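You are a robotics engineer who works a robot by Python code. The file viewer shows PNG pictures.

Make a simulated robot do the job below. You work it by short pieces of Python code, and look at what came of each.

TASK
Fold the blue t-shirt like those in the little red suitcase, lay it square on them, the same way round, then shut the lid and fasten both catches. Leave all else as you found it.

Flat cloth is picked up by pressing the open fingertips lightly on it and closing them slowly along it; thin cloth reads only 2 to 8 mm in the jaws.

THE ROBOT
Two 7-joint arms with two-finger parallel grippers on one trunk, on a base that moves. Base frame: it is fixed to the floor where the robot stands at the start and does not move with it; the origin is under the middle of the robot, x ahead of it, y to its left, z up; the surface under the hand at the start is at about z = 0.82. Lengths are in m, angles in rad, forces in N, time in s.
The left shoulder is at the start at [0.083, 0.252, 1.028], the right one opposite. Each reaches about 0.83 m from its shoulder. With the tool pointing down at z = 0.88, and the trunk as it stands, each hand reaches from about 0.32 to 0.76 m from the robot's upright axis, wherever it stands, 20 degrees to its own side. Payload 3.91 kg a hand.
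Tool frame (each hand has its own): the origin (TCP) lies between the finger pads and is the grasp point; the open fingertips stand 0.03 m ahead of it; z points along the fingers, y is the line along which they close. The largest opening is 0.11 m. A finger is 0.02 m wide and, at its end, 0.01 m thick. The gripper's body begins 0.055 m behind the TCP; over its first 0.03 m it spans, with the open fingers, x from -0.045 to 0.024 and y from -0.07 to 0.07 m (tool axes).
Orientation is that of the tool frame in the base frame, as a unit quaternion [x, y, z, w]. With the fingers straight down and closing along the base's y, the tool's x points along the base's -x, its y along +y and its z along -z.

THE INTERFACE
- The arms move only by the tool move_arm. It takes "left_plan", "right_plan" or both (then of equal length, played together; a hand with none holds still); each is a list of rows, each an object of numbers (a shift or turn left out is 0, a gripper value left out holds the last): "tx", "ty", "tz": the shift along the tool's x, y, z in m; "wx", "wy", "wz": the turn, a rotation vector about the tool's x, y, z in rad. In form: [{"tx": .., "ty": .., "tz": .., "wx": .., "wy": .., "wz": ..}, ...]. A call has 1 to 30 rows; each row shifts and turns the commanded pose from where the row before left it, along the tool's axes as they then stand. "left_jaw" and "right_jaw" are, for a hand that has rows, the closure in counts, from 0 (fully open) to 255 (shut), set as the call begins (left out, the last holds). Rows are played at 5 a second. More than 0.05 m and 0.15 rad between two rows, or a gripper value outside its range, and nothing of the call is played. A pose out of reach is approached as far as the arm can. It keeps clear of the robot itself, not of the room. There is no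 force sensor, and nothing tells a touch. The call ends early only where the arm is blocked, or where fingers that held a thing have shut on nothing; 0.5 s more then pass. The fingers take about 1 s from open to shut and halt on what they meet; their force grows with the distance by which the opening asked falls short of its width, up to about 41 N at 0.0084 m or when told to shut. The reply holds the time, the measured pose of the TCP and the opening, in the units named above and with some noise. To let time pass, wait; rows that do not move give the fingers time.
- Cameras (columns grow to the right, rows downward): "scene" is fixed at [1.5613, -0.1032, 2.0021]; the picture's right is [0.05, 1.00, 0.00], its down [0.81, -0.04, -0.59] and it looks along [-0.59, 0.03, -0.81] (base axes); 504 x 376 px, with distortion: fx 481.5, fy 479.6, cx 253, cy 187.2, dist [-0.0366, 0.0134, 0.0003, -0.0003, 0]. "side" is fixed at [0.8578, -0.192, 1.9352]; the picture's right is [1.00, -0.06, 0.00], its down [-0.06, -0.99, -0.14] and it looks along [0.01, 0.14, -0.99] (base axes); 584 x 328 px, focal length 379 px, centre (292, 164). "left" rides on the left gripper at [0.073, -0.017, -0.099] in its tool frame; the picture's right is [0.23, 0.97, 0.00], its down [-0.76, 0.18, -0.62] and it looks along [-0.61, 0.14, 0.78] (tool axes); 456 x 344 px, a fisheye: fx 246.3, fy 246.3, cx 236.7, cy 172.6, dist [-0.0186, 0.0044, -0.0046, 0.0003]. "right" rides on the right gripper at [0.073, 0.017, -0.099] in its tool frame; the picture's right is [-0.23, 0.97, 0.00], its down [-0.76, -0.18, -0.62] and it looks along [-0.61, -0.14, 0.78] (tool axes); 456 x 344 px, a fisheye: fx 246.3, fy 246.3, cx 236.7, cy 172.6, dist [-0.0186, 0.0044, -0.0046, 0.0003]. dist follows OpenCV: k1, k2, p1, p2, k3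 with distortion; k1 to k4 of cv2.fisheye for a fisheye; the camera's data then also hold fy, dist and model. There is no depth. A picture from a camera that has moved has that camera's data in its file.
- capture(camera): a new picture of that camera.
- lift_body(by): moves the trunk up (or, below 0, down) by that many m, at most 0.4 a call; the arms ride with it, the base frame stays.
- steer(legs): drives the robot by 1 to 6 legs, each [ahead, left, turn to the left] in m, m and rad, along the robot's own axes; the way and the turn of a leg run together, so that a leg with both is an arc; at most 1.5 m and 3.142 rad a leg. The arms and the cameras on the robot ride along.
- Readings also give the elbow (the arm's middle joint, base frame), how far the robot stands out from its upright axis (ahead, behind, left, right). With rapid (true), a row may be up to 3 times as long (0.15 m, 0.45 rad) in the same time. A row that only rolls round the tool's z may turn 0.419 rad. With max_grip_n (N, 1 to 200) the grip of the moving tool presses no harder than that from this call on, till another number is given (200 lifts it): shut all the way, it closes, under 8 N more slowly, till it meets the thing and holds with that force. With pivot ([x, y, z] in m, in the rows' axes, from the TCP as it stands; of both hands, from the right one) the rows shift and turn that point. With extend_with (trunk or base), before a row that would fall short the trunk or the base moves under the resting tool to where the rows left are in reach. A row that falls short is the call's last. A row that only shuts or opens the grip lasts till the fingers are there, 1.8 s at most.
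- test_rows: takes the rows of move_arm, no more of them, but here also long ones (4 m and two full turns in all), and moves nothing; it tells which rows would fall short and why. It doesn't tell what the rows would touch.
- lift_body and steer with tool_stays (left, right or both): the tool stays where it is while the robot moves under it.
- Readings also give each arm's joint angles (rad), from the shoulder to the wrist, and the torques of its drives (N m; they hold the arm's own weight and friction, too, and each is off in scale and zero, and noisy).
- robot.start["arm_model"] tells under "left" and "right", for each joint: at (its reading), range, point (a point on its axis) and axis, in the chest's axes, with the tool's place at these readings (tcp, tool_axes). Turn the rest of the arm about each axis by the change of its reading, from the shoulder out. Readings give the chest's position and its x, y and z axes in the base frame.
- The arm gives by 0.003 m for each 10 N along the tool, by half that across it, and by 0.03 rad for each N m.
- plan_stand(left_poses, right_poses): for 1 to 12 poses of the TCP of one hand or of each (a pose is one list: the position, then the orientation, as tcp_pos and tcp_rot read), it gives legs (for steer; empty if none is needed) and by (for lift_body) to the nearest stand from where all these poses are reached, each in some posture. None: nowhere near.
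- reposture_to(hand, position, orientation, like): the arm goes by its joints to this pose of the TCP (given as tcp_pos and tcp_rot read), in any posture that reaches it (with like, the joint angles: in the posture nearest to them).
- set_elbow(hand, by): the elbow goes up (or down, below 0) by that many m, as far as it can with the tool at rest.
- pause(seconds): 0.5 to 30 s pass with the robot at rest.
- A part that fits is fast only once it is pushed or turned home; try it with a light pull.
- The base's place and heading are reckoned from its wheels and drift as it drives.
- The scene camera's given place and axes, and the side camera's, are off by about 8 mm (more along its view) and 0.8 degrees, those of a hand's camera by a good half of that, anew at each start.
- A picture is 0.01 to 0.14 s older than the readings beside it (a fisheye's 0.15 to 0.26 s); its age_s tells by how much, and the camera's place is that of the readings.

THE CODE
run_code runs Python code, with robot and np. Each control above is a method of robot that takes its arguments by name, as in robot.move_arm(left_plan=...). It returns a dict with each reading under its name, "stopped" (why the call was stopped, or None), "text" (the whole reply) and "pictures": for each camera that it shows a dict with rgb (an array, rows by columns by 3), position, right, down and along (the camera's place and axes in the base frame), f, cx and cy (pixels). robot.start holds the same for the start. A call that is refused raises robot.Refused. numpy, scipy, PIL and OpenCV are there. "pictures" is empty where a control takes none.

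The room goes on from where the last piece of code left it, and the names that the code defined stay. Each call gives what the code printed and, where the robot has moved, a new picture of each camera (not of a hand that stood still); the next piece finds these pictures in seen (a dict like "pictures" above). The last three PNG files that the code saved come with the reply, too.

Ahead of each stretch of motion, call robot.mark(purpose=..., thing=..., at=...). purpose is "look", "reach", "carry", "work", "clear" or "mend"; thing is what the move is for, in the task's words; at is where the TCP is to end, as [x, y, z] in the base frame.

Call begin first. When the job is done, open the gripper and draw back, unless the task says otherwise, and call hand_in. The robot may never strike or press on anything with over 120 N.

Request:
begin()

```text
The code runs in /workdir/runs/start0.
time_s: 0.0
left_tcp_pos: [0.4177, 0.1078, 1.0463]
left_tcp_rot: [0.004, 1.0, 0.002, 0.0]
left_opening: 0.11
left_joint angles: [2.674, 0.55, -1.51, 1.906, -1.052, 1.728, -1.738]
left_joint torques: [10.88, 0.16, 7.89, -4.28, 0.0, -0.08, -0.14]
left_elbow: [0.3439, 0.4, 1.174]
right_tcp_pos: [0.3316, -0.1548, 1.0343]
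right_tcp_rot: [-0.002, 1.0, -0.001, 0.0]
right_opening: 0.11
right_joint angles: [2.641, 0.74, -1.356, 2.246, 2.187, -1.745, 1.597]
right_joint torques: [10.69, -3.72, 5.67, -3.36, -0.03, 0.08, -0.11]
right_elbow: [0.3159, -0.455, 1.1549]
trunk travel left (down, up): [-0.288, 0.226]
robot x, y, heading: [0.0005, 0.0007, 0.002]
stands out: [0.46, 0.32, 0.46, 0.52]
chest position: [0.0659, 0.0, 1.0392]
chest axes: [[0.8269, 0.0, -0.5623], [0.0, 1.0, 0.0], [0.5623, 0.0, 0.8269]]
at 0 s; pictures: scene, right, left, side
```

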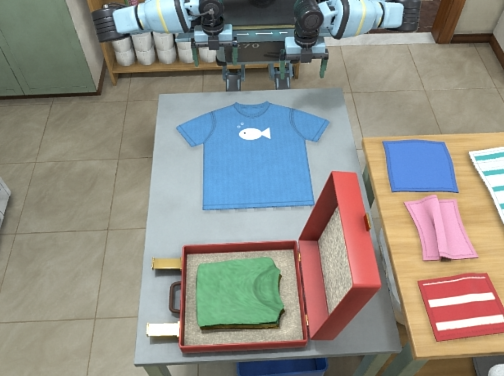

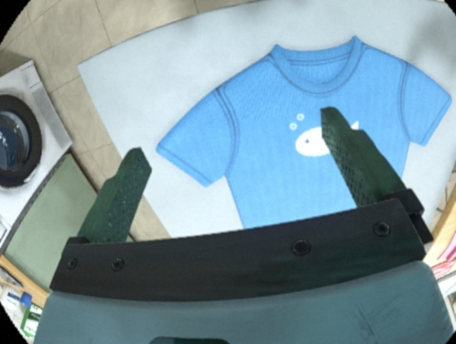

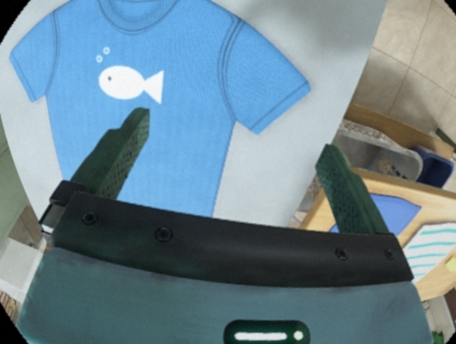

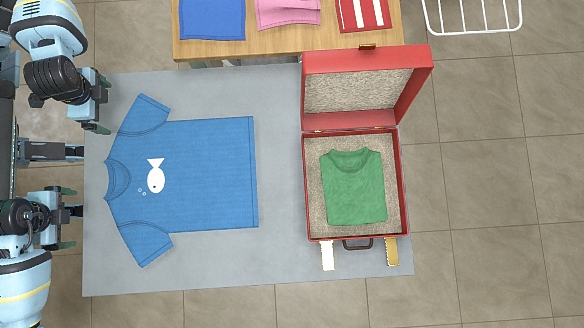

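```python
from PIL import Image
import cv2, json
S=robot.start
print(S.keys())
for k,p in S['pictures'].items():
    print(k,{a:(b if a!='rgb' else b.shape) for a,b in p.items()})
def up(img,box,s,name):
    im=Image.fromarray(img).crop(box); im=im.resize((im.width*s,im.height*s),Image.BICUBIC); im.save(name)
up(S['pictures']['scene']['rgb'],(130,160,410,376),5,'a.png')
up(S['pictures']['side']['rgb'],(280,30,460,290),5,'b.png')
up(S['pictures']['side']['rgb'],(70,60,290,300),5,'c.png')
print(S['arm_model'])
```

```text
dict_keys(['stopped', 'text', 'time_s', 'left_tcp_pos', 'left_tcp_rot', 'left_opening', 'left_joint angles', 'left_joint torques', 'left_elbow', 'right_tcp_pos', 'right_tcp_rot', 'right_opening', 'right_joint angles', 'right_joint torques', 'right_elbow', 'trunk travel left (down, up)', 'robot x, y, heading', 'stands out', 'chest position', 'chest axes', 'pictures', 'arm_model'])
scene {'position': array([ 1.5613, -0.1032,  2.0021]), 'right': array([0.0543, 0.9985, 0.    ]), 'down': array([ 0.8084, -0.0439, -0.587 ]), 'along': array([-0.5861,  0.0319, -0.8096]), 'f': 481.5, 'cx': 253.0, 'cy': 187.2, 'fy': 479.6, 'dist': array([-0.0366,  0.0134,  0.0003, -0.0003,  0.    ]), 'model': 'radial', 'age_s': 0.068, 'rgb': (376, 504, 3)}
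right {'position': array([ 0.258 , -0.1385,  1.134 ]), 'right': array([ 0.2238,  0.9746, -0.0027]), 'down': array([ 0.7622, -0.1733,  0.6238]), 'along': array([ 0.6075, -0.1418, -0.7815]), 'f': 246.3, 'cx': 236.7, 'cy': 172.6, 'fy': 246.3, 'dist': array([-0.0186,  0.0044, -0.0046,  0.0003]), 'model': 'fisheye', 'age_s': 0.195, 'rgb': (344, 456, 3)}
left {'position': array([0.3443, 0.0908, 1.1448]), 'right': array([-0.22  ,  0.9755,  0.0024]), 'down': array([0.7626, 0.1704, 0.624 ]), 'along': array([ 0.6083,  0.1391, -0.7814]), 'f': 246.3, 'cx': 236.7, 'cy': 172.6, 'fy': 246.3, 'dist': array([-0.0186,  0.0044, -0.0046,  0.0003]), 'model': 'fisheye', 'age_s': 0.238, 'rgb': (344, 456, 3)}
side {'position': array([ 0.8578, -0.192 ,  1.9352]), 'right': array([ 0.998 , -0.0635,  0.    ]), 'down': array([-0.063 , -0.9887, -0.1364]), 'along': array([ 0.0087,  0.1361, -0.9907]), 'f': 379.0, 'cx': 292.0, 'cy': 164.0, 'age_s': 0.088, 'rgb': (328, 584, 3)}
{'left': {'at': [2.67332, 0.54978, -1.51041, 1.9052, -1.05261, 1.72753, -1.73905], 'range': [[-1.15192, 2.96706], [-0.40143, 2.56563], [-2.56563, 2.56563], [0.03491, 2.51327], [-2.86234, 2.86234], [-2.00713, 2.00713], [-3.00197, 3.00197]], 'point': [[0.02, 0.182, 0.0], [0.02, 0.252, 0.0], [0.0584, 0.3042, 0.076], [0.1535, 0.4003, 0.268], [0.1707, 0.3109, 0.3156], [0.1801, 0.1071, 0.3606], [0.211, 0.1073, 0.3152]], 'axis': [[0.0, -1.0, 0.0], [-0.8924, 0.0, 0.4513], [-0.3848, -0.5225, -0.7609], [0.905, -0.0515, -0.4224], [-0.0451, 0.9754, -0.2156], [0.8158, 0.1606, 0.5556], [-0.5624, -0.0033, 0.8268]], 'slides': [False, False, False, False, False, False, False], 'tcp': [0.2869, 0.1077, 0.2035], 'tool_axes': [[-0.8268, 0.007, -0.5624], [0.004, 1.0, 0.0066], [0.5624, 0.0033, -0.8268]]}, 'right': {'at': [2.64121, 0.7395, -1.35664, 2.24589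, 2.18637, -1.7455, 1.59645], 'range': [[-1.15192, 2.96706], [-0.40143, 2.56563], [-2.56563, 2.56563], [0.03491, 2.51327], [-2.86234, 2.86234], [-2.00713, 2.00713], [-3.00197, 3.00197]], 'point': [[0.02, -0.182, 0.0], [0.02, -0.252, 0.0], [0.0554, -0.3193, 0.0647], [0.1418, -0.4546, 0.2361], [0.1407, -0.3601, 0.2764], [0.1155, -0.1544, 0.3026], [0.1465, -0.1545, 0.2572]], 'axis': [[0.0, -1.0, 0.0], [0.8774, 0.0, -0.4797], [0.3544, -0.6739, 0.6483], [-0.9261, -0.1571, 0.3431], [-0.1205, 0.9847, 0.1256], [0.8267, 0.0295, 0.5619], [0.5622, -0.0023, -0.827]], 'slides': [False, False, False, False, False, False, False], 'tcp': [0.2224, -0.1548, 0.1455], 'tool_axes': [[-0.827, -0.0038, -0.5622], [-0.0019, 1.0, -0.004], [0.5622, -0.0023, -0.827]]}}
at 0 s; pictures: a.png, b.png, c.png
```

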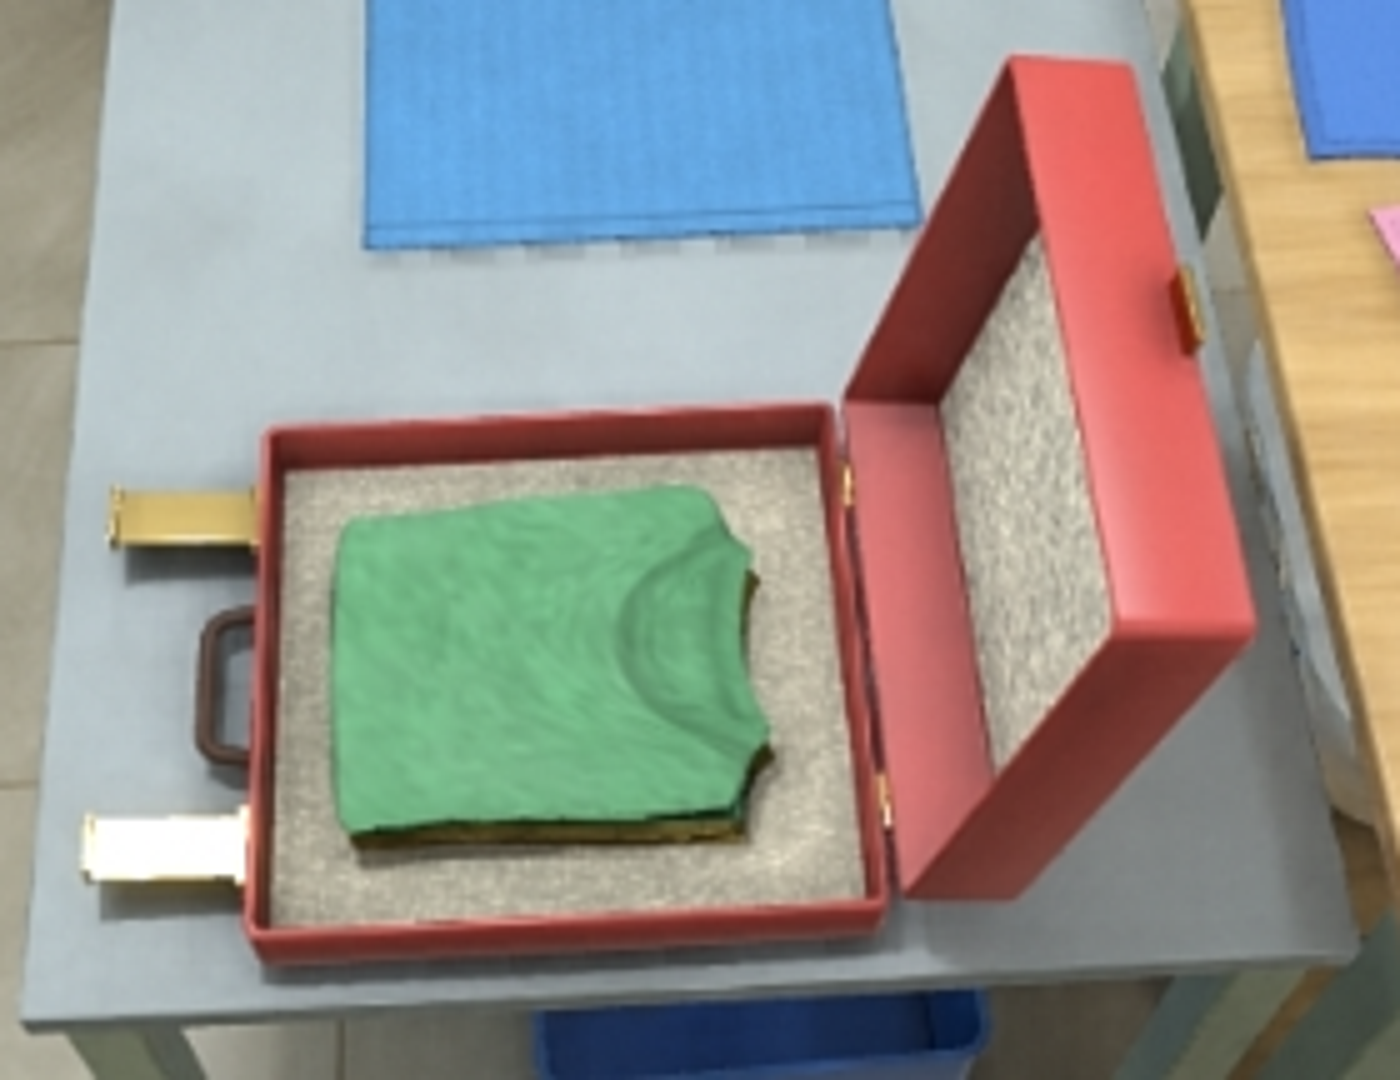

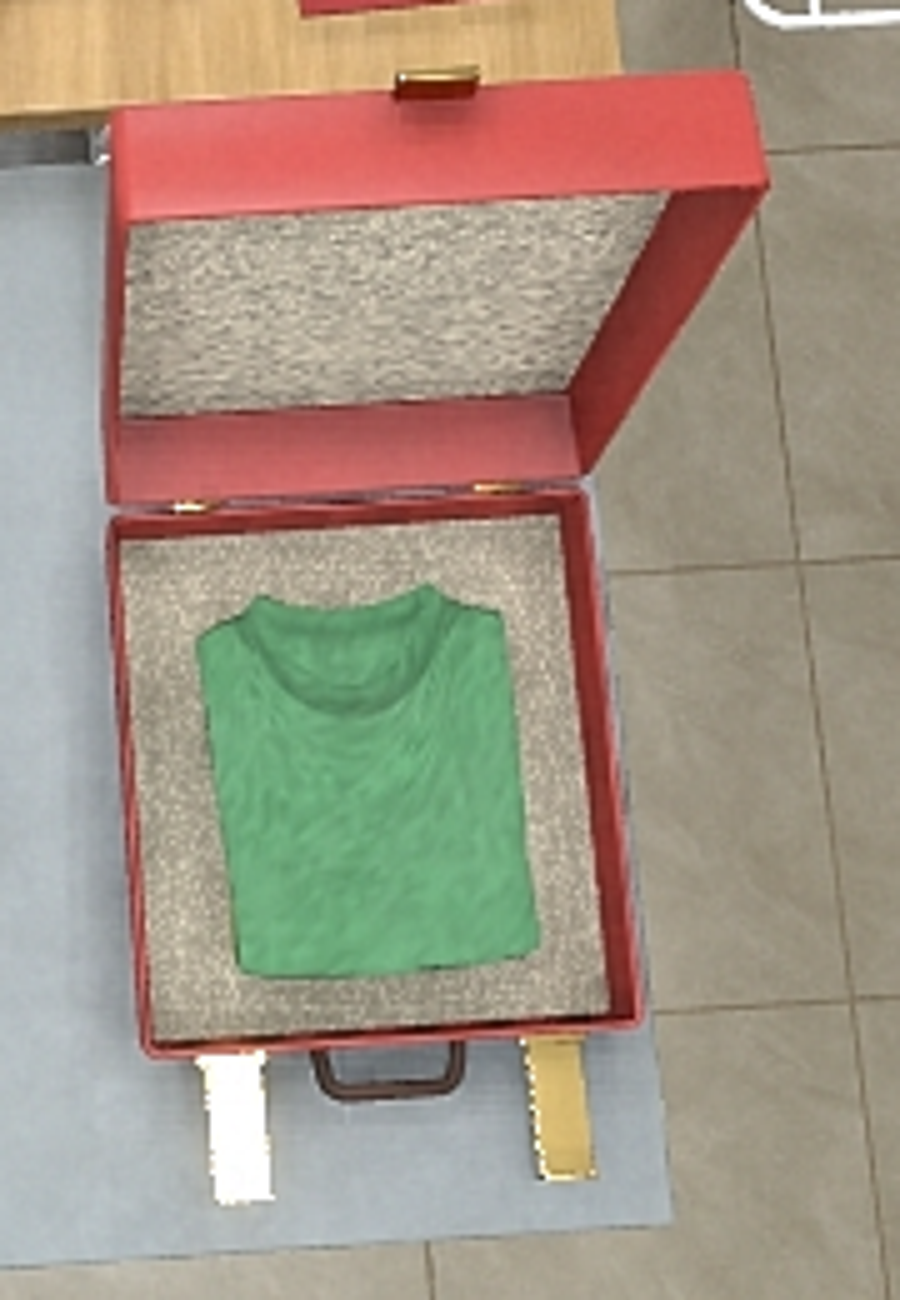

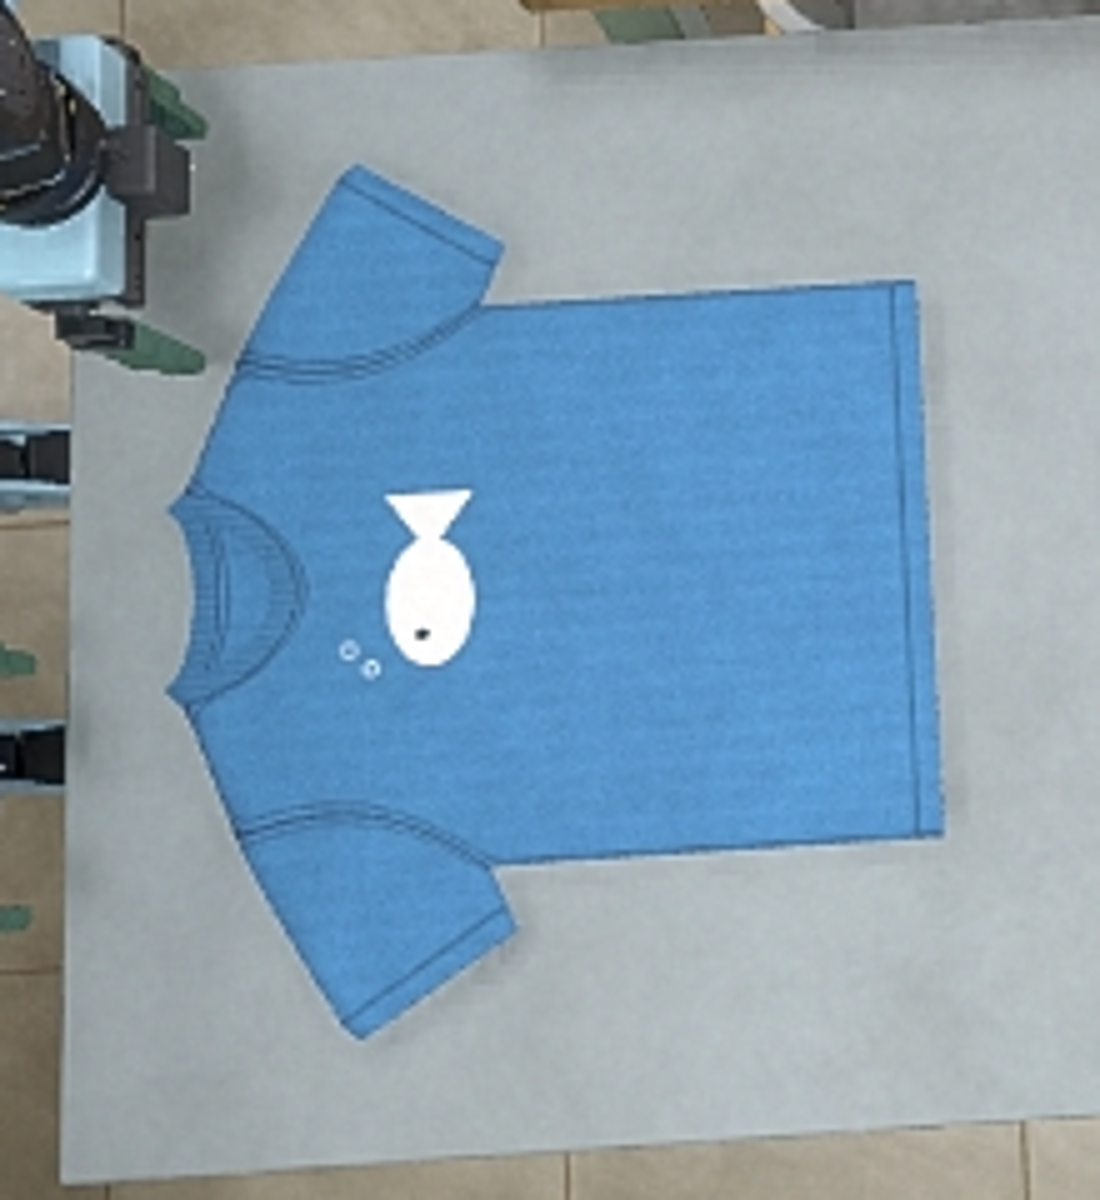

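```python
from scipy.spatial.transform import Rotation as Rot, Slerp
from scipy.optimize import least_squares
from PIL import ImageDraw
np.set_printoptions(precision=4,suppress=True,linewidth=160)
def camR(c): return np.stack([c['right'],c['down'],c['along']],1).astype(float)
def proj(c,P):
    P=np.atleast_2d(np.array(P,float)); q=(P-np.array(c['position']))@camR(c)
    fx=c['f']; fy=c.get('fy',fx); m=c.get('model')
    if m=='fisheye':
        r=np.hypot(q[:,0],q[:,1]); th=np.arctan2(r,q[:,2]); k=c['dist']
        td=th*(1+k[0]*th**2+k[1]*th**4+k[2]*th**6+k[3]*th**8); x=q[:,0]/r*td; y=q[:,1]/r*td
    else:
        x=q[:,0]/q[:,2]; y=q[:,1]/q[:,2]
        if m=='radial':
            k1,k2,p1,p2,k3=c['dist']; r2=x*x+y*y; g=1+k1*r2+k2*r2*r2+k3*r2**3
            x,y=x*g+2*p1*x*y+p2*(r2+2*x*x), y*g+p1*(r2+2*y*y)+2*p2*x*y
    return np.stack([fx*x+c['cx'],fy*y+c['cy']],1)
def ray(c,uv):
    uv=np.atleast_2d(np.array(uv,float)); fx=c['f']; fy=c.get('fy',fx); m=c.get('model')
    x=(uv[:,0]-c['cx'])/fx; y=(uv[:,1]-c['cy'])/fy
    if m=='fisheye':
        td=np.hypot(x,y)+1e-12; th=td.copy(); k=c['dist']
        for _ in range(20): th=td/(1+k[0]*th**2+k[1]*th**4+k[2]*th**6+k[3]*th**8)
        d=np.stack([x/td*np.sin(th),y/td*np.sin(th),np.cos(th)],1)
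    else:
        if m=='radial':
            k1,k2,p1,p2,k3=c['dist']; x0,y0=x.copy(),y.copy()
            for _ in range(20):
                r2=x*x+y*y; g=1+k1*r2+k2*r2*r2+k3*r2**3
                x,y=(x0-2*p1*x*y-p2*(r2+2*x*x))/g,(y0-p1*(r2+2*y*y)-2*p2*x*y)/g
        d=np.stack([x,y,np.ones_like(x)],1); d/=np.linalg.norm(d,axis=1)[:,None]
    return d@camR(c).T
def onz(c,uv,z):
    d=ray(c,uv); p=np.array(c['position']); return p+d*((z-p[2])/d[:,2])[:,None]
def tri(obs):
    A=np.zeros((3,3)); b=np.zeros(3)
    for c,uv in obs:
        d=ray(c,uv)[0]; M=np.eye(3)-np.outer(d,d); A+=M; b+=M@np.array(c['position'])
    P=np.linalg.solve(A,b); return P,[np.round(proj(c,P)[0]-uv,1) for c,uv in obs]
P0=S['pictures']
up(P0['scene']['rgb'],(140,70,380,230),6,'a.png')
up(P0['left']['rgb'],(0,0,456,344),3,'b.png')
up(P0['right']['rgb'],(0,0,456,344),3,'c.png')
```

```text
at 0 s; pictures: a.png, b.png, c.png
```

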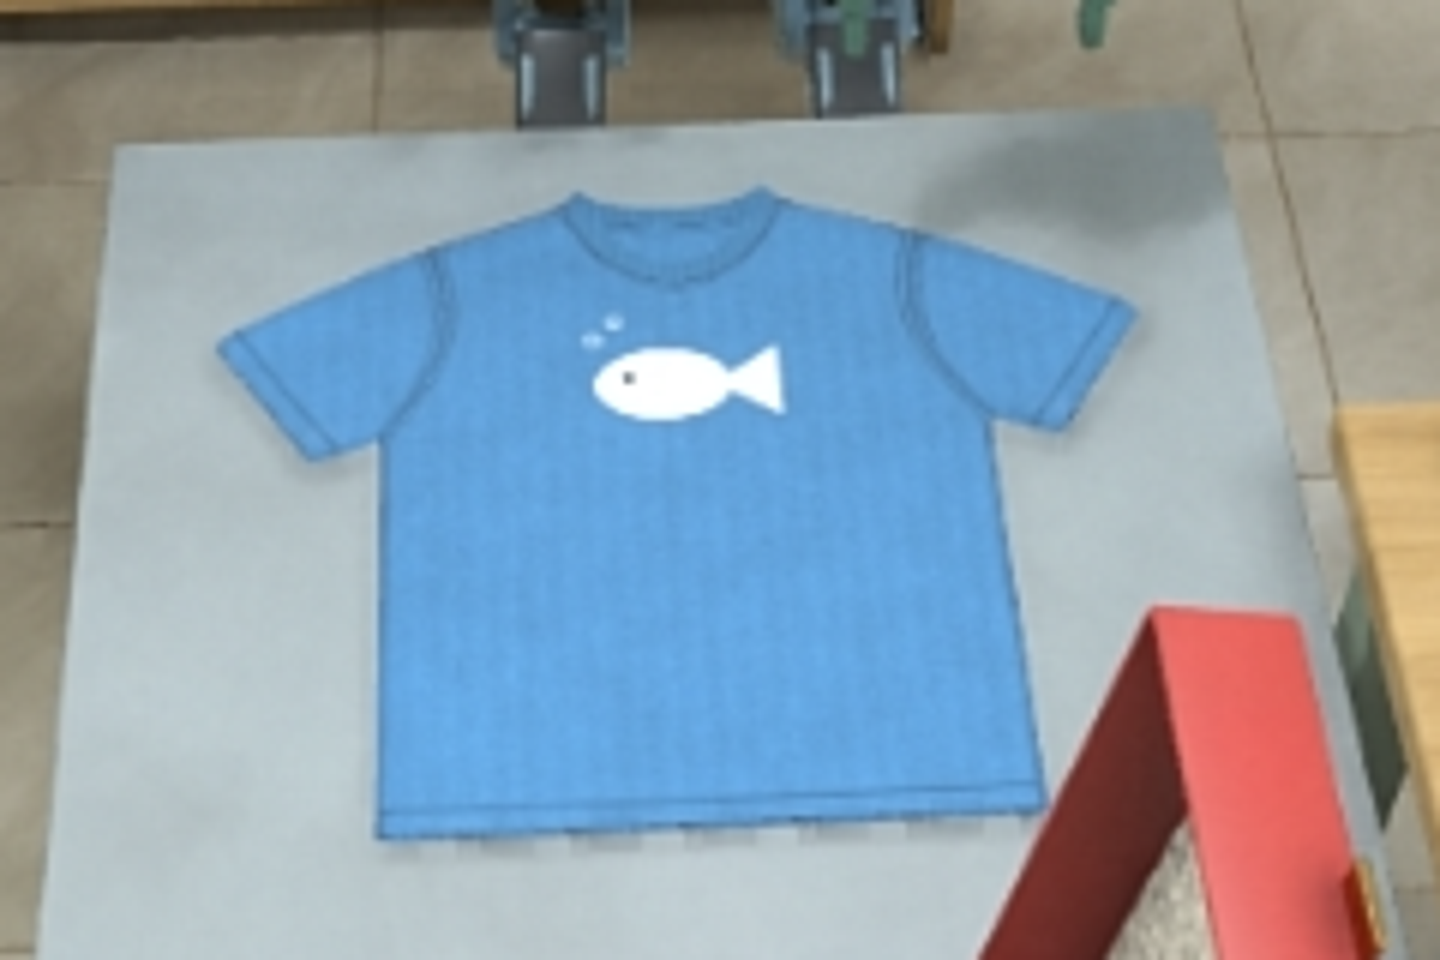

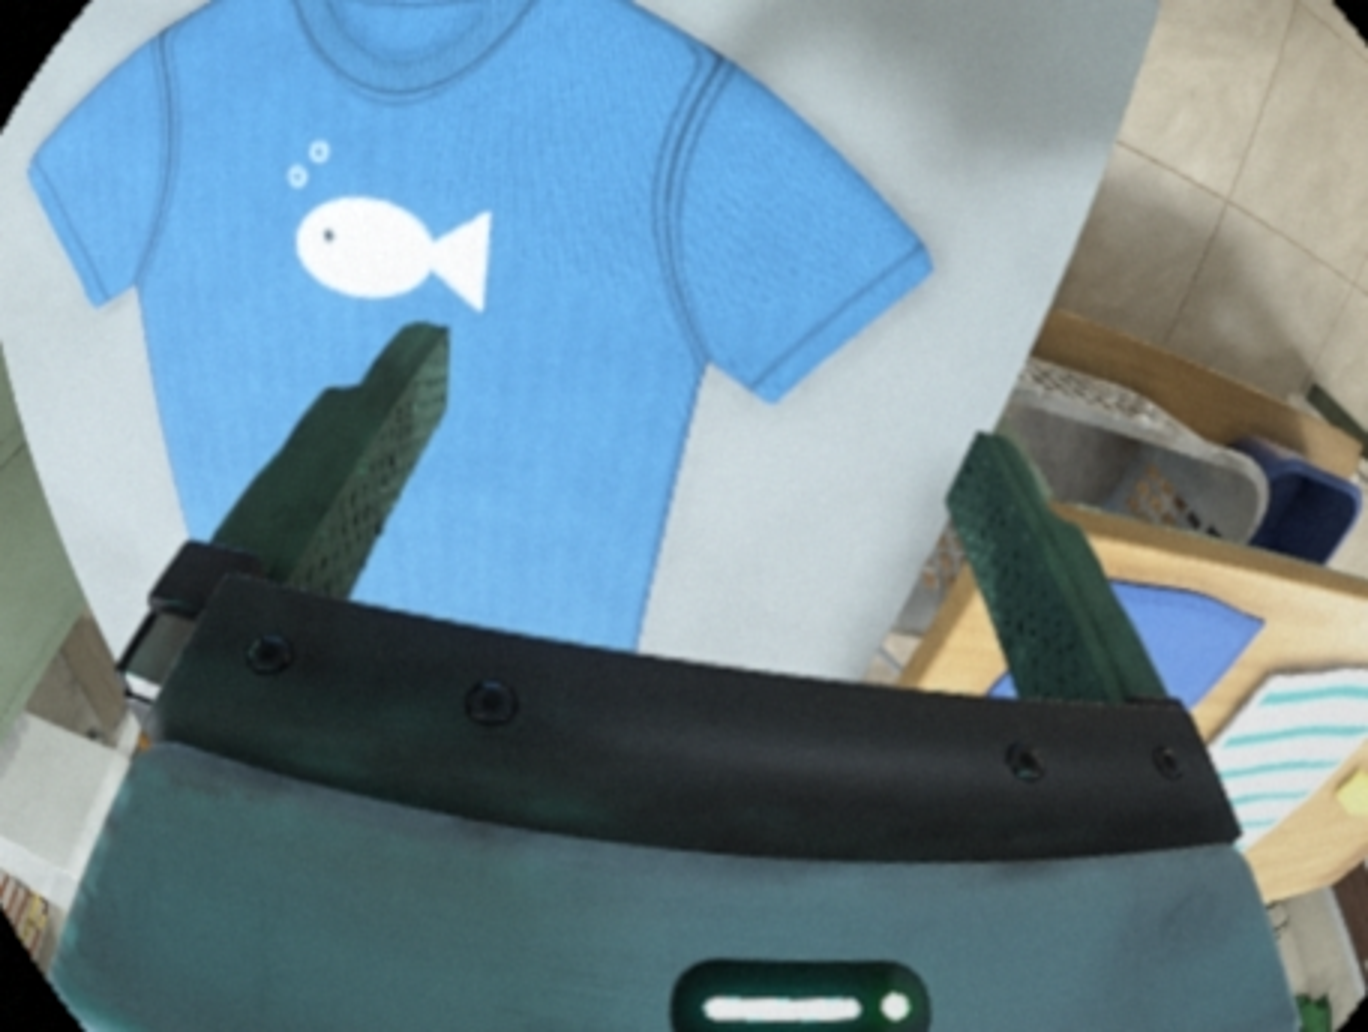

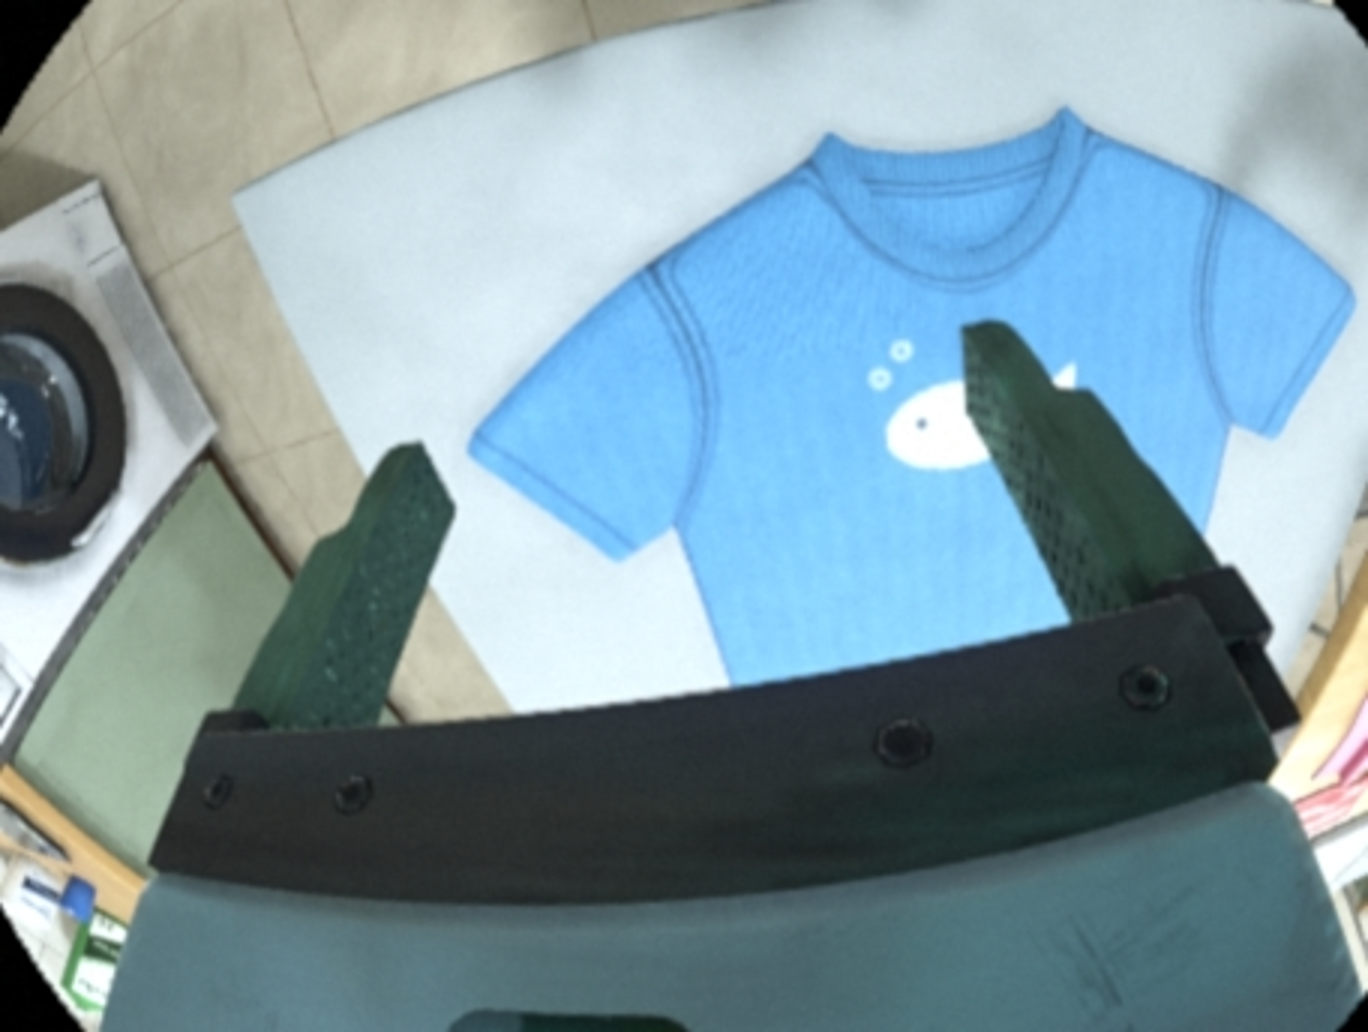

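```python
def sc6(u,v): return ('scene',(140+u/6,70+v/6))
def sc5(u,v): return ('scene',(130+u/5,160+v/5))
def sdc(u,v): return ('side',(70+u/5,60+v/5))
def sdb(u,v): return ('side',(280+u/5,30+v/5))
def lf(u,v): return ('left',(u/3,v/3))
def rt(u,v): return ('right',(u/3,v/3))
OBS={
'collarR':[sc6(577,190),sdc(166,691),rt(829,130)],
'collarL':[sc6(763,184),sdc(168,511),rt(1066,104)],
'slvRtop':[sc6(215,346),sdc(360,1042),lf(27,170),rt(466,450)],
'slvRbot':[sc6(311,463),sdc(519,929),lf(99,309),rt(622,563)],
'pitR':[sc6(380,440),sdc(495,865),lf(136,288),rt(676,527)],
'slvLtop':[sc6(1140,311),sdc(357,163),lf(935,267),rt(1357,295)],
'slvLbot':[sc6(1063,433),sdc(506,245),lf(773,405),rt(1274,440)],
'pitL':[sc6(991,419),sdc(484,306),lf(708,364),rt(1229,426)],
'hemR':[sc6(376,840),sdc(944,834)],
'hemL':[sc6(1047,813),sdc(914,280)],
'eye':[sc6(629,378),sdc(422,634),lf(329,235),rt(921,424)],
'bub1':[sc6(614,322),sdc(349,651),lf(319,152),rt(902,351)],
'bub2':[sc6(592,340),sdc(371,669),lf(297,177),rt(880,379)],
'tail1':[sc6(779,344),sdc(385,495),lf(491,210),rt(1075,360)],
'tail2':[sc6(785,415),sdc(473,490),lf(483,313)],
'tabNR':[sc6(116,146),sdc(61,1185),rt(232,194)],
'tabFR':[sc5(22,1020),sdb(672,1222)],
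# suitcase
'rimNR':[sc5(264,428),sdb(143,1058)],
'rimFR':[sc5(247,935),sdb(645,1026)],
'rimNL':[sc5(832,402),sdb(107,517)],
'rimFL':[sc5(886,903),sdb(588,489)],
'lidN_rim':[sc5(1012,56),sdb(112,222)],
'lidF_rim':[sc5(1116,636),sdb(769,184)],
'lidN_top':[sc5(1132,63),sdb(112,108)],
'lidF_top':[sc5(1254,632),sdb(746,70)],
'catchN_a':[sc5(113,486),sdb(215,1203)],
'catchN_b':[sc5(111,547),sdb(273,1200)],
'catchF_a':[sc5(86,815),sdb(539,1180)],
'catchF_b':[sc5(84,882),sdb(597,1177)],
'gCollarN':[sc5(752,550),sdb(260,594)],
'gCollarF':[sc5(769,738),sdb(430,583)],
'gBotN':[sc5(342,522),sdb(241,972)],
'gBotF':[sc5(348,833),sdb(539,951)],
'gShN':[sc5(706,488),sdb(197,638)],
'gShF':[sc5(738,803),sdb(502,614)],
'hingeN':[sc5(848,485),sdb(194,507)],
'hingeF':[sc5(885,800),sdb(494,488)],
'floorFL':[sc5(866,895),sdb(558,516)],
'floorNL':[sc5(816,449),sdb(121,543)],
}
flat=['collarR','collarL','slvRtop','slvRbot','pitR','slvLtop','slvLbot','pitL','hemR','hemL','eye','bub1','bub2','tail1','tail2']
names=list(OBS); cams=['scene','side','left','right']
def adj(c,x):
    R=Rot.from_rotvec(x[3:]).as_matrix(); d=dict(c); d['position']=np.array(c['position'])+x[:3]
    for k in('right','down','along'): d[k]=R@np.array(c[k])
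    return d
X0=np.array([tri([(P0[c],uv) for c,uv in OBS[n]])[0] for n in names])
def res(x):
    C={c:adj(P0[c],x[6*i:6*i+6]) for i,c in enumerate(cams)}; X=x[25:].reshape(-1,3); r=[]
    for n,P in zip(names,X):
        for c,uv in OBS[n]: r+=list((proj(C[c],P)[0]-uv)/(0.4 if n in flat else 0.8))
        if n in flat: r.append((P[2]-x[24])/0.0007)
        if n.startswith('tab'): r.append((P[2]-x[24]+0.003)/0.002)
    for i,c in enumerate(cams):
        s=1 if i<2 else 0.6
        r+=list(x[6*i:6*i+3]/(0.006*s))+list(x[6*i+3:6*i+6]/(0.009*s))
    r.append((x[24]-0.823)/0.006)
    return np.array(r)
sol=least_squares(res,np.r_[np.zeros(24),0.82,X0.ravel()],loss='soft_l1')
x=sol.x; print(x[:24].reshape(4,6),x[24],np.sqrt(np.mean(sol.fun**2)))
CAM={c:adj(P0[c],x[6*i:6*i+6]) for i,c in enumerate(cams)}
PT=dict(zip(names,x[25:].reshape(-1,3)))
for n,p0 in zip(names,X0): print(n,PT[n],p0,[np.round(proj(CAM[c],PT[n])[0]-uv,1).tolist() for c,uv in OBS[n]])
```

```text
[[-0.0062  0.0037  0.0042 -0.      0.004   0.0066]
 [ 0.0073 -0.0039 -0.0001  0.0097  0.0012  0.0027]
 [-0.0018 -0.0019  0.002  -0.0032  0.0008 -0.0032]
 [ 0.0016  0.0019 -0.0028  0.003   0.002  -0.003 ]] 0.8206809536826543 0.45594255220431607
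collarR [ 0.313  -0.0991  0.8206] [ 0.311  -0.0996  0.8066] [[0.2, 0.0], [-0.2, -0.0], [-0.0, 0.1]]
collarL [0.3127 0.0087 0.8205] [0.3108 0.0107 0.8061] [[-0.2, -0.1], [-0.3, -0.2], [0.0, 0.1]]
slvRtop [ 0.4272 -0.3061  0.8205] [ 0.429  -0.3087  0.8143] [[-0.2, -0.2], [0.2, -0.2], [-0.1, -0.1], [0.0, 0.1]]
slvRbot [ 0.5192 -0.2486  0.8211] [ 0.5217 -0.2506  0.816 ] [[0.2, 0.2], [0.2, -0.1], [-0.1, 0.1], [-0.2, -0.3]]
pitR [ 0.5032 -0.2122  0.8204] [ 0.5062 -0.2139  0.8137] [[0.0, 0.1], [-0.7, 0.3], [0.1, -0.2], [0.1, 0.6]]
slvLtop [0.4253 0.2161 0.8202] [0.4268 0.22   0.8101] [[0.0, -0.0], [-0.4, 0.3], [0.1, -0.1], [0.1, 1.0]]
slvLbot [0.5173 0.1603 0.8214] [0.5199 0.1618 0.8148] [[-0.0, 0.2], [0.1, -0.3], [0.0, 0.0], [-0.4, -0.3]]
pitL [0.5026 0.1227 0.82  ] [0.5055 0.1242 0.8115] [[0.0, -0.1], [-0.1, -0.1], [-0.4, -0.0], [0.7, 0.1]]
hemR [ 0.7657 -0.2101  0.8207] [ 0.7559 -0.2145  0.7824] [[0.2, 0.0], [0.0, 0.2]]
hemL [0.7642 0.1216 0.8206] [0.7545 0.128  0.7769] [[0.2, -0.3], [0.2, 0.2]]
eye [ 0.4643 -0.0752  0.8208] [ 0.4669 -0.0755  0.8134] [[-0.1, 0.1], [0.1, 0.2], [-0.1, 0.2], [0.2, -0.4]]
bub1 [ 0.4216 -0.0817  0.821 ] [ 0.4235 -0.0823  0.813 ] [[-0.0, 0.1], [0.2, -0.2], [-0.0, 0.1], [-0.1, -0.3]]
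bub2 [ 0.4348 -0.0939  0.821 ] [ 0.4368 -0.0946  0.8133] [[0.2, 0.1], [0.2, 0.1], [0.0, 0.0], [-0.0, -0.2]]
tail1 [0.4425 0.0092 0.8209] [0.4448 0.0101 0.8125] [[-0.2, 0.1], [-0.1, 0.2], [0.3, -0.0], [-0.1, 0.1]]
tail2 [0.4956 0.0096 0.8208] [0.4968 0.0099 0.8098] [[-0.0, -0.0], [0.1, -0.0], [0.0, -0.1]]
tabNR [ 0.2553 -0.374   0.8166] [ 0.2533 -0.3782  0.8081] [[-0.2, -0.4], [-0.0, -0.6], [-0.2, 0.2]]
tabFR [ 1.204  -0.3707  0.8172] [ 1.2064 -0.3813  0.7842] [[-0.0, -0.3], [0.4, -0.1]]
rimNR [ 0.9057 -0.2587  0.8604] [ 0.9004 -0.2648  0.8261] [[0.2, -0.0], [0.0, 0.2]]
rimFR [ 1.1842 -0.2568  0.8668] [ 1.1867 -0.2638  0.8373] [[-0.2, 0.0], [-0.0, -0.2]]
rimNL [0.9054 0.0497 0.8626] [0.9011 0.0525 0.8258] [[0.0, -0.0], [0.0, 0.0]]
rimFL [1.1835 0.0476 0.8676] [1.187  0.0486 0.8348] [[0.1, -0.0], [0.0, 0.2]]
lidN_rim [0.9045 0.1084 1.1646] [0.9002 0.114  1.1376] [[0.1, -0.1], [0.0, 0.1]]
lidF_rim [1.1844 0.1069 1.1672] [1.1876 0.1104 1.1434] [[0.2, -0.1], [0.1, 0.2]]
lidN_top [0.908  0.162  1.1605] [0.9039 0.169  1.1332] [[-0.1, 0.0], [-0.0, -0.1]]
lidF_top [1.1829 0.1611 1.1614] [1.1862 0.1661 1.1369] [[0.3, -0.1], [0.1, 0.3]]
catchN_a [ 0.9396 -0.338   0.8644] [ 0.9352 -0.3462  0.8316] [[-0.1, 0.0], [-0.0, -0.1]]
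catchN_b [ 0.9721 -0.3385  0.8574] [ 0.9686 -0.3469  0.825 ] [[-0.4, 0.0], [-0.1, -0.4]]
catchF_a [ 1.1192 -0.338   0.8601] [ 1.1197 -0.3466  0.8304] [[0.2, -0.0], [0.0, 0.2]]
catchF_b [ 1.1518 -0.3377  0.8575] [ 1.1532 -0.3465  0.8281] [[-0.1, 0.0], [-0.0, -0.1]]
gCollarN [ 0.9907 -0.0006  0.8597] [0.9889 0.0002 0.8245] [[0.1, -0.0], [0.0, 0.1]]
gCollarF [1.0911 0.0008 0.8507] [1.0921 0.001  0.8167] [[0.3, -0.1], [0.1, 0.3]]
gBotN [ 0.9638 -0.2153  0.8591] [ 0.9605 -0.2203  0.8254] [[0.3, -0.0], [0.1, 0.3]]
gBotF [ 1.1324 -0.2116  0.8554] [ 1.1337 -0.2174  0.8241] [[-0.5, 0.0], [-0.1, -0.5]]
gShN [ 0.9526 -0.0229  0.8584] [ 0.9495 -0.0226  0.8229] [[-0.2, 0.0], [-0.0, -0.2]]
gShF [ 1.1284 -0.0197  0.8612] [ 1.1304 -0.0204  0.8282] [[-0.3, 0.1], [-0.1, -0.4]]
hingeN [0.9561 0.053  0.8617] [0.9534 0.0555 0.8257] [[-0.1, 0.0], [-0.0, -0.1]]
hingeF [1.1307 0.0533 0.8622] [1.1329 0.0546 0.8285] [[0.0, -0.0], [0.0, 0.0]]
floorFL [1.1713 0.0401 0.8431] [1.1746 0.0405 0.8094] [[-0.4, 0.1], [-0.1, -0.5]]
floorNL [0.9141 0.0423 0.8257] [0.91   0.0446 0.7879] [[-0.1, 0.0], [-0.0, -0.1]]
at 0 s; pictures: none, as the robot has not moved
```

```python
ZT=0.819
def grab(cam,n=4):
    ims=[robot.capture(camera=cam)['pictures'][cam] for _ in range(n)]
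    d=dict(ims[-1]); d['rgb']=np.mean([i['rgb'].astype(float) for i in ims],0).round().astype(np.uint8)
    if cam in('scene','side'):
        for k in('position','right','down','along'): d[k]=CAM[cam][k]
    return d
def fixed(cam,src=None):
    d=dict(CAM[cam]); d['rgb']=(src or seen)[cam]['rgb']; return d
def ortho(c,xr,yr,z,res=0.0005,name=None,grid=0.05,marks=()):
    # picture: right = +x, up = +y
    xs=np.arange(xr[0],xr[1],res); ys=np.arange(yr[1],yr[0],-res)
    X,Y=np.meshgrid(xs,ys); uv=proj(c,np.c_[X.ravel(),Y.ravel(),np.full(X.size,z)])-0.5
    im=cv2.remap(c['rgb'],uv[:,0].reshape(X.shape).astype(np.float32),uv[:,1].reshape(X.shape).astype(np.float32),cv2.INTER_CUBIC)
    raw=im.copy(); I=Image.fromarray(im); D=ImageDraw.Draw(I)
    if grid:
        gx=np.arange(np.ceil(xr[0]/grid)*grid,xr[1],grid); gy=np.arange(np.ceil(yr[0]/grid)*grid,yr[1],grid)
        for a in gx:
            u=(a-xr[0])/res; D.text((u-10,2),'%.2f'%a,fill=(255,255,0))
            for b in gy:
                v=(yr[1]-b)/res; D.line([u-3,v,u+3,v],fill=(255,0,0)); D.line([u,v-3,u,v+3],fill=(255,0,0))
        for b in gy: D.text((2,(yr[1]-b)/res-5),'%.2f'%b,fill=(255,255,0))
    for m in marks:
        u=(m[0]-xr[0])/res; v=(yr[1]-m[1])/res; D.ellipse([u-4,v-4,u+4,v+4],outline=(255,255,0))
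    if name: I.save(name)
    return raw
sd0=grab('side',8); sc0=grab('scene',8)
ortho(sd0,(0.86,1.24),(-0.38,0.1),0.858,0.0004,'a.png')
ortho(sc0,(0.86,1.24),(-0.38,0.1),0.858,0.0004,'b.png')
rr=dict(CAM['right'])
ortho(rr,(-0.8,2.2),(-2.2,0.2),0.0,0.0025,'c.png',grid=0.2)
print(onz(CAM['scene'],[(0,176),(12,192),(0,232),(100,95),(0,97),(113,85)],0))
print(onz(CAM['right'],[(96/3,180/3),(215/3,430/3),(210/3,460/3),(290/3,580/3)],0))
print(onz(CAM['scene'],[(363,137),(412,358),(343,88),(401,350)],0.82))
```

```text
[[-0.0483 -1.3656  0.    ]
 [ 0.0608 -1.2749  0.    ]
 [ 0.3019 -1.2743  0.    ]
 [-0.6463 -0.9198  0.    ]
 [-0.6625 -1.5278  0.    ]
 [-0.732  -0.8522  0.    ]]
[[ 0.0622 -1.2997  0.    ]
 [ 0.6665 -1.3059  0.    ]
 [ 0.7286 -1.3709  0.    ]
 [ 1.0914 -1.3668  0.    ]]
[[0.4995 0.3157 0.82  ]
 [1.2243 0.3041 0.82  ]
 [0.2596 0.2874 0.82  ]
 [1.2035 0.2815 0.82  ]]
at 0 s; pictures: a.png, b.png, c.png
```

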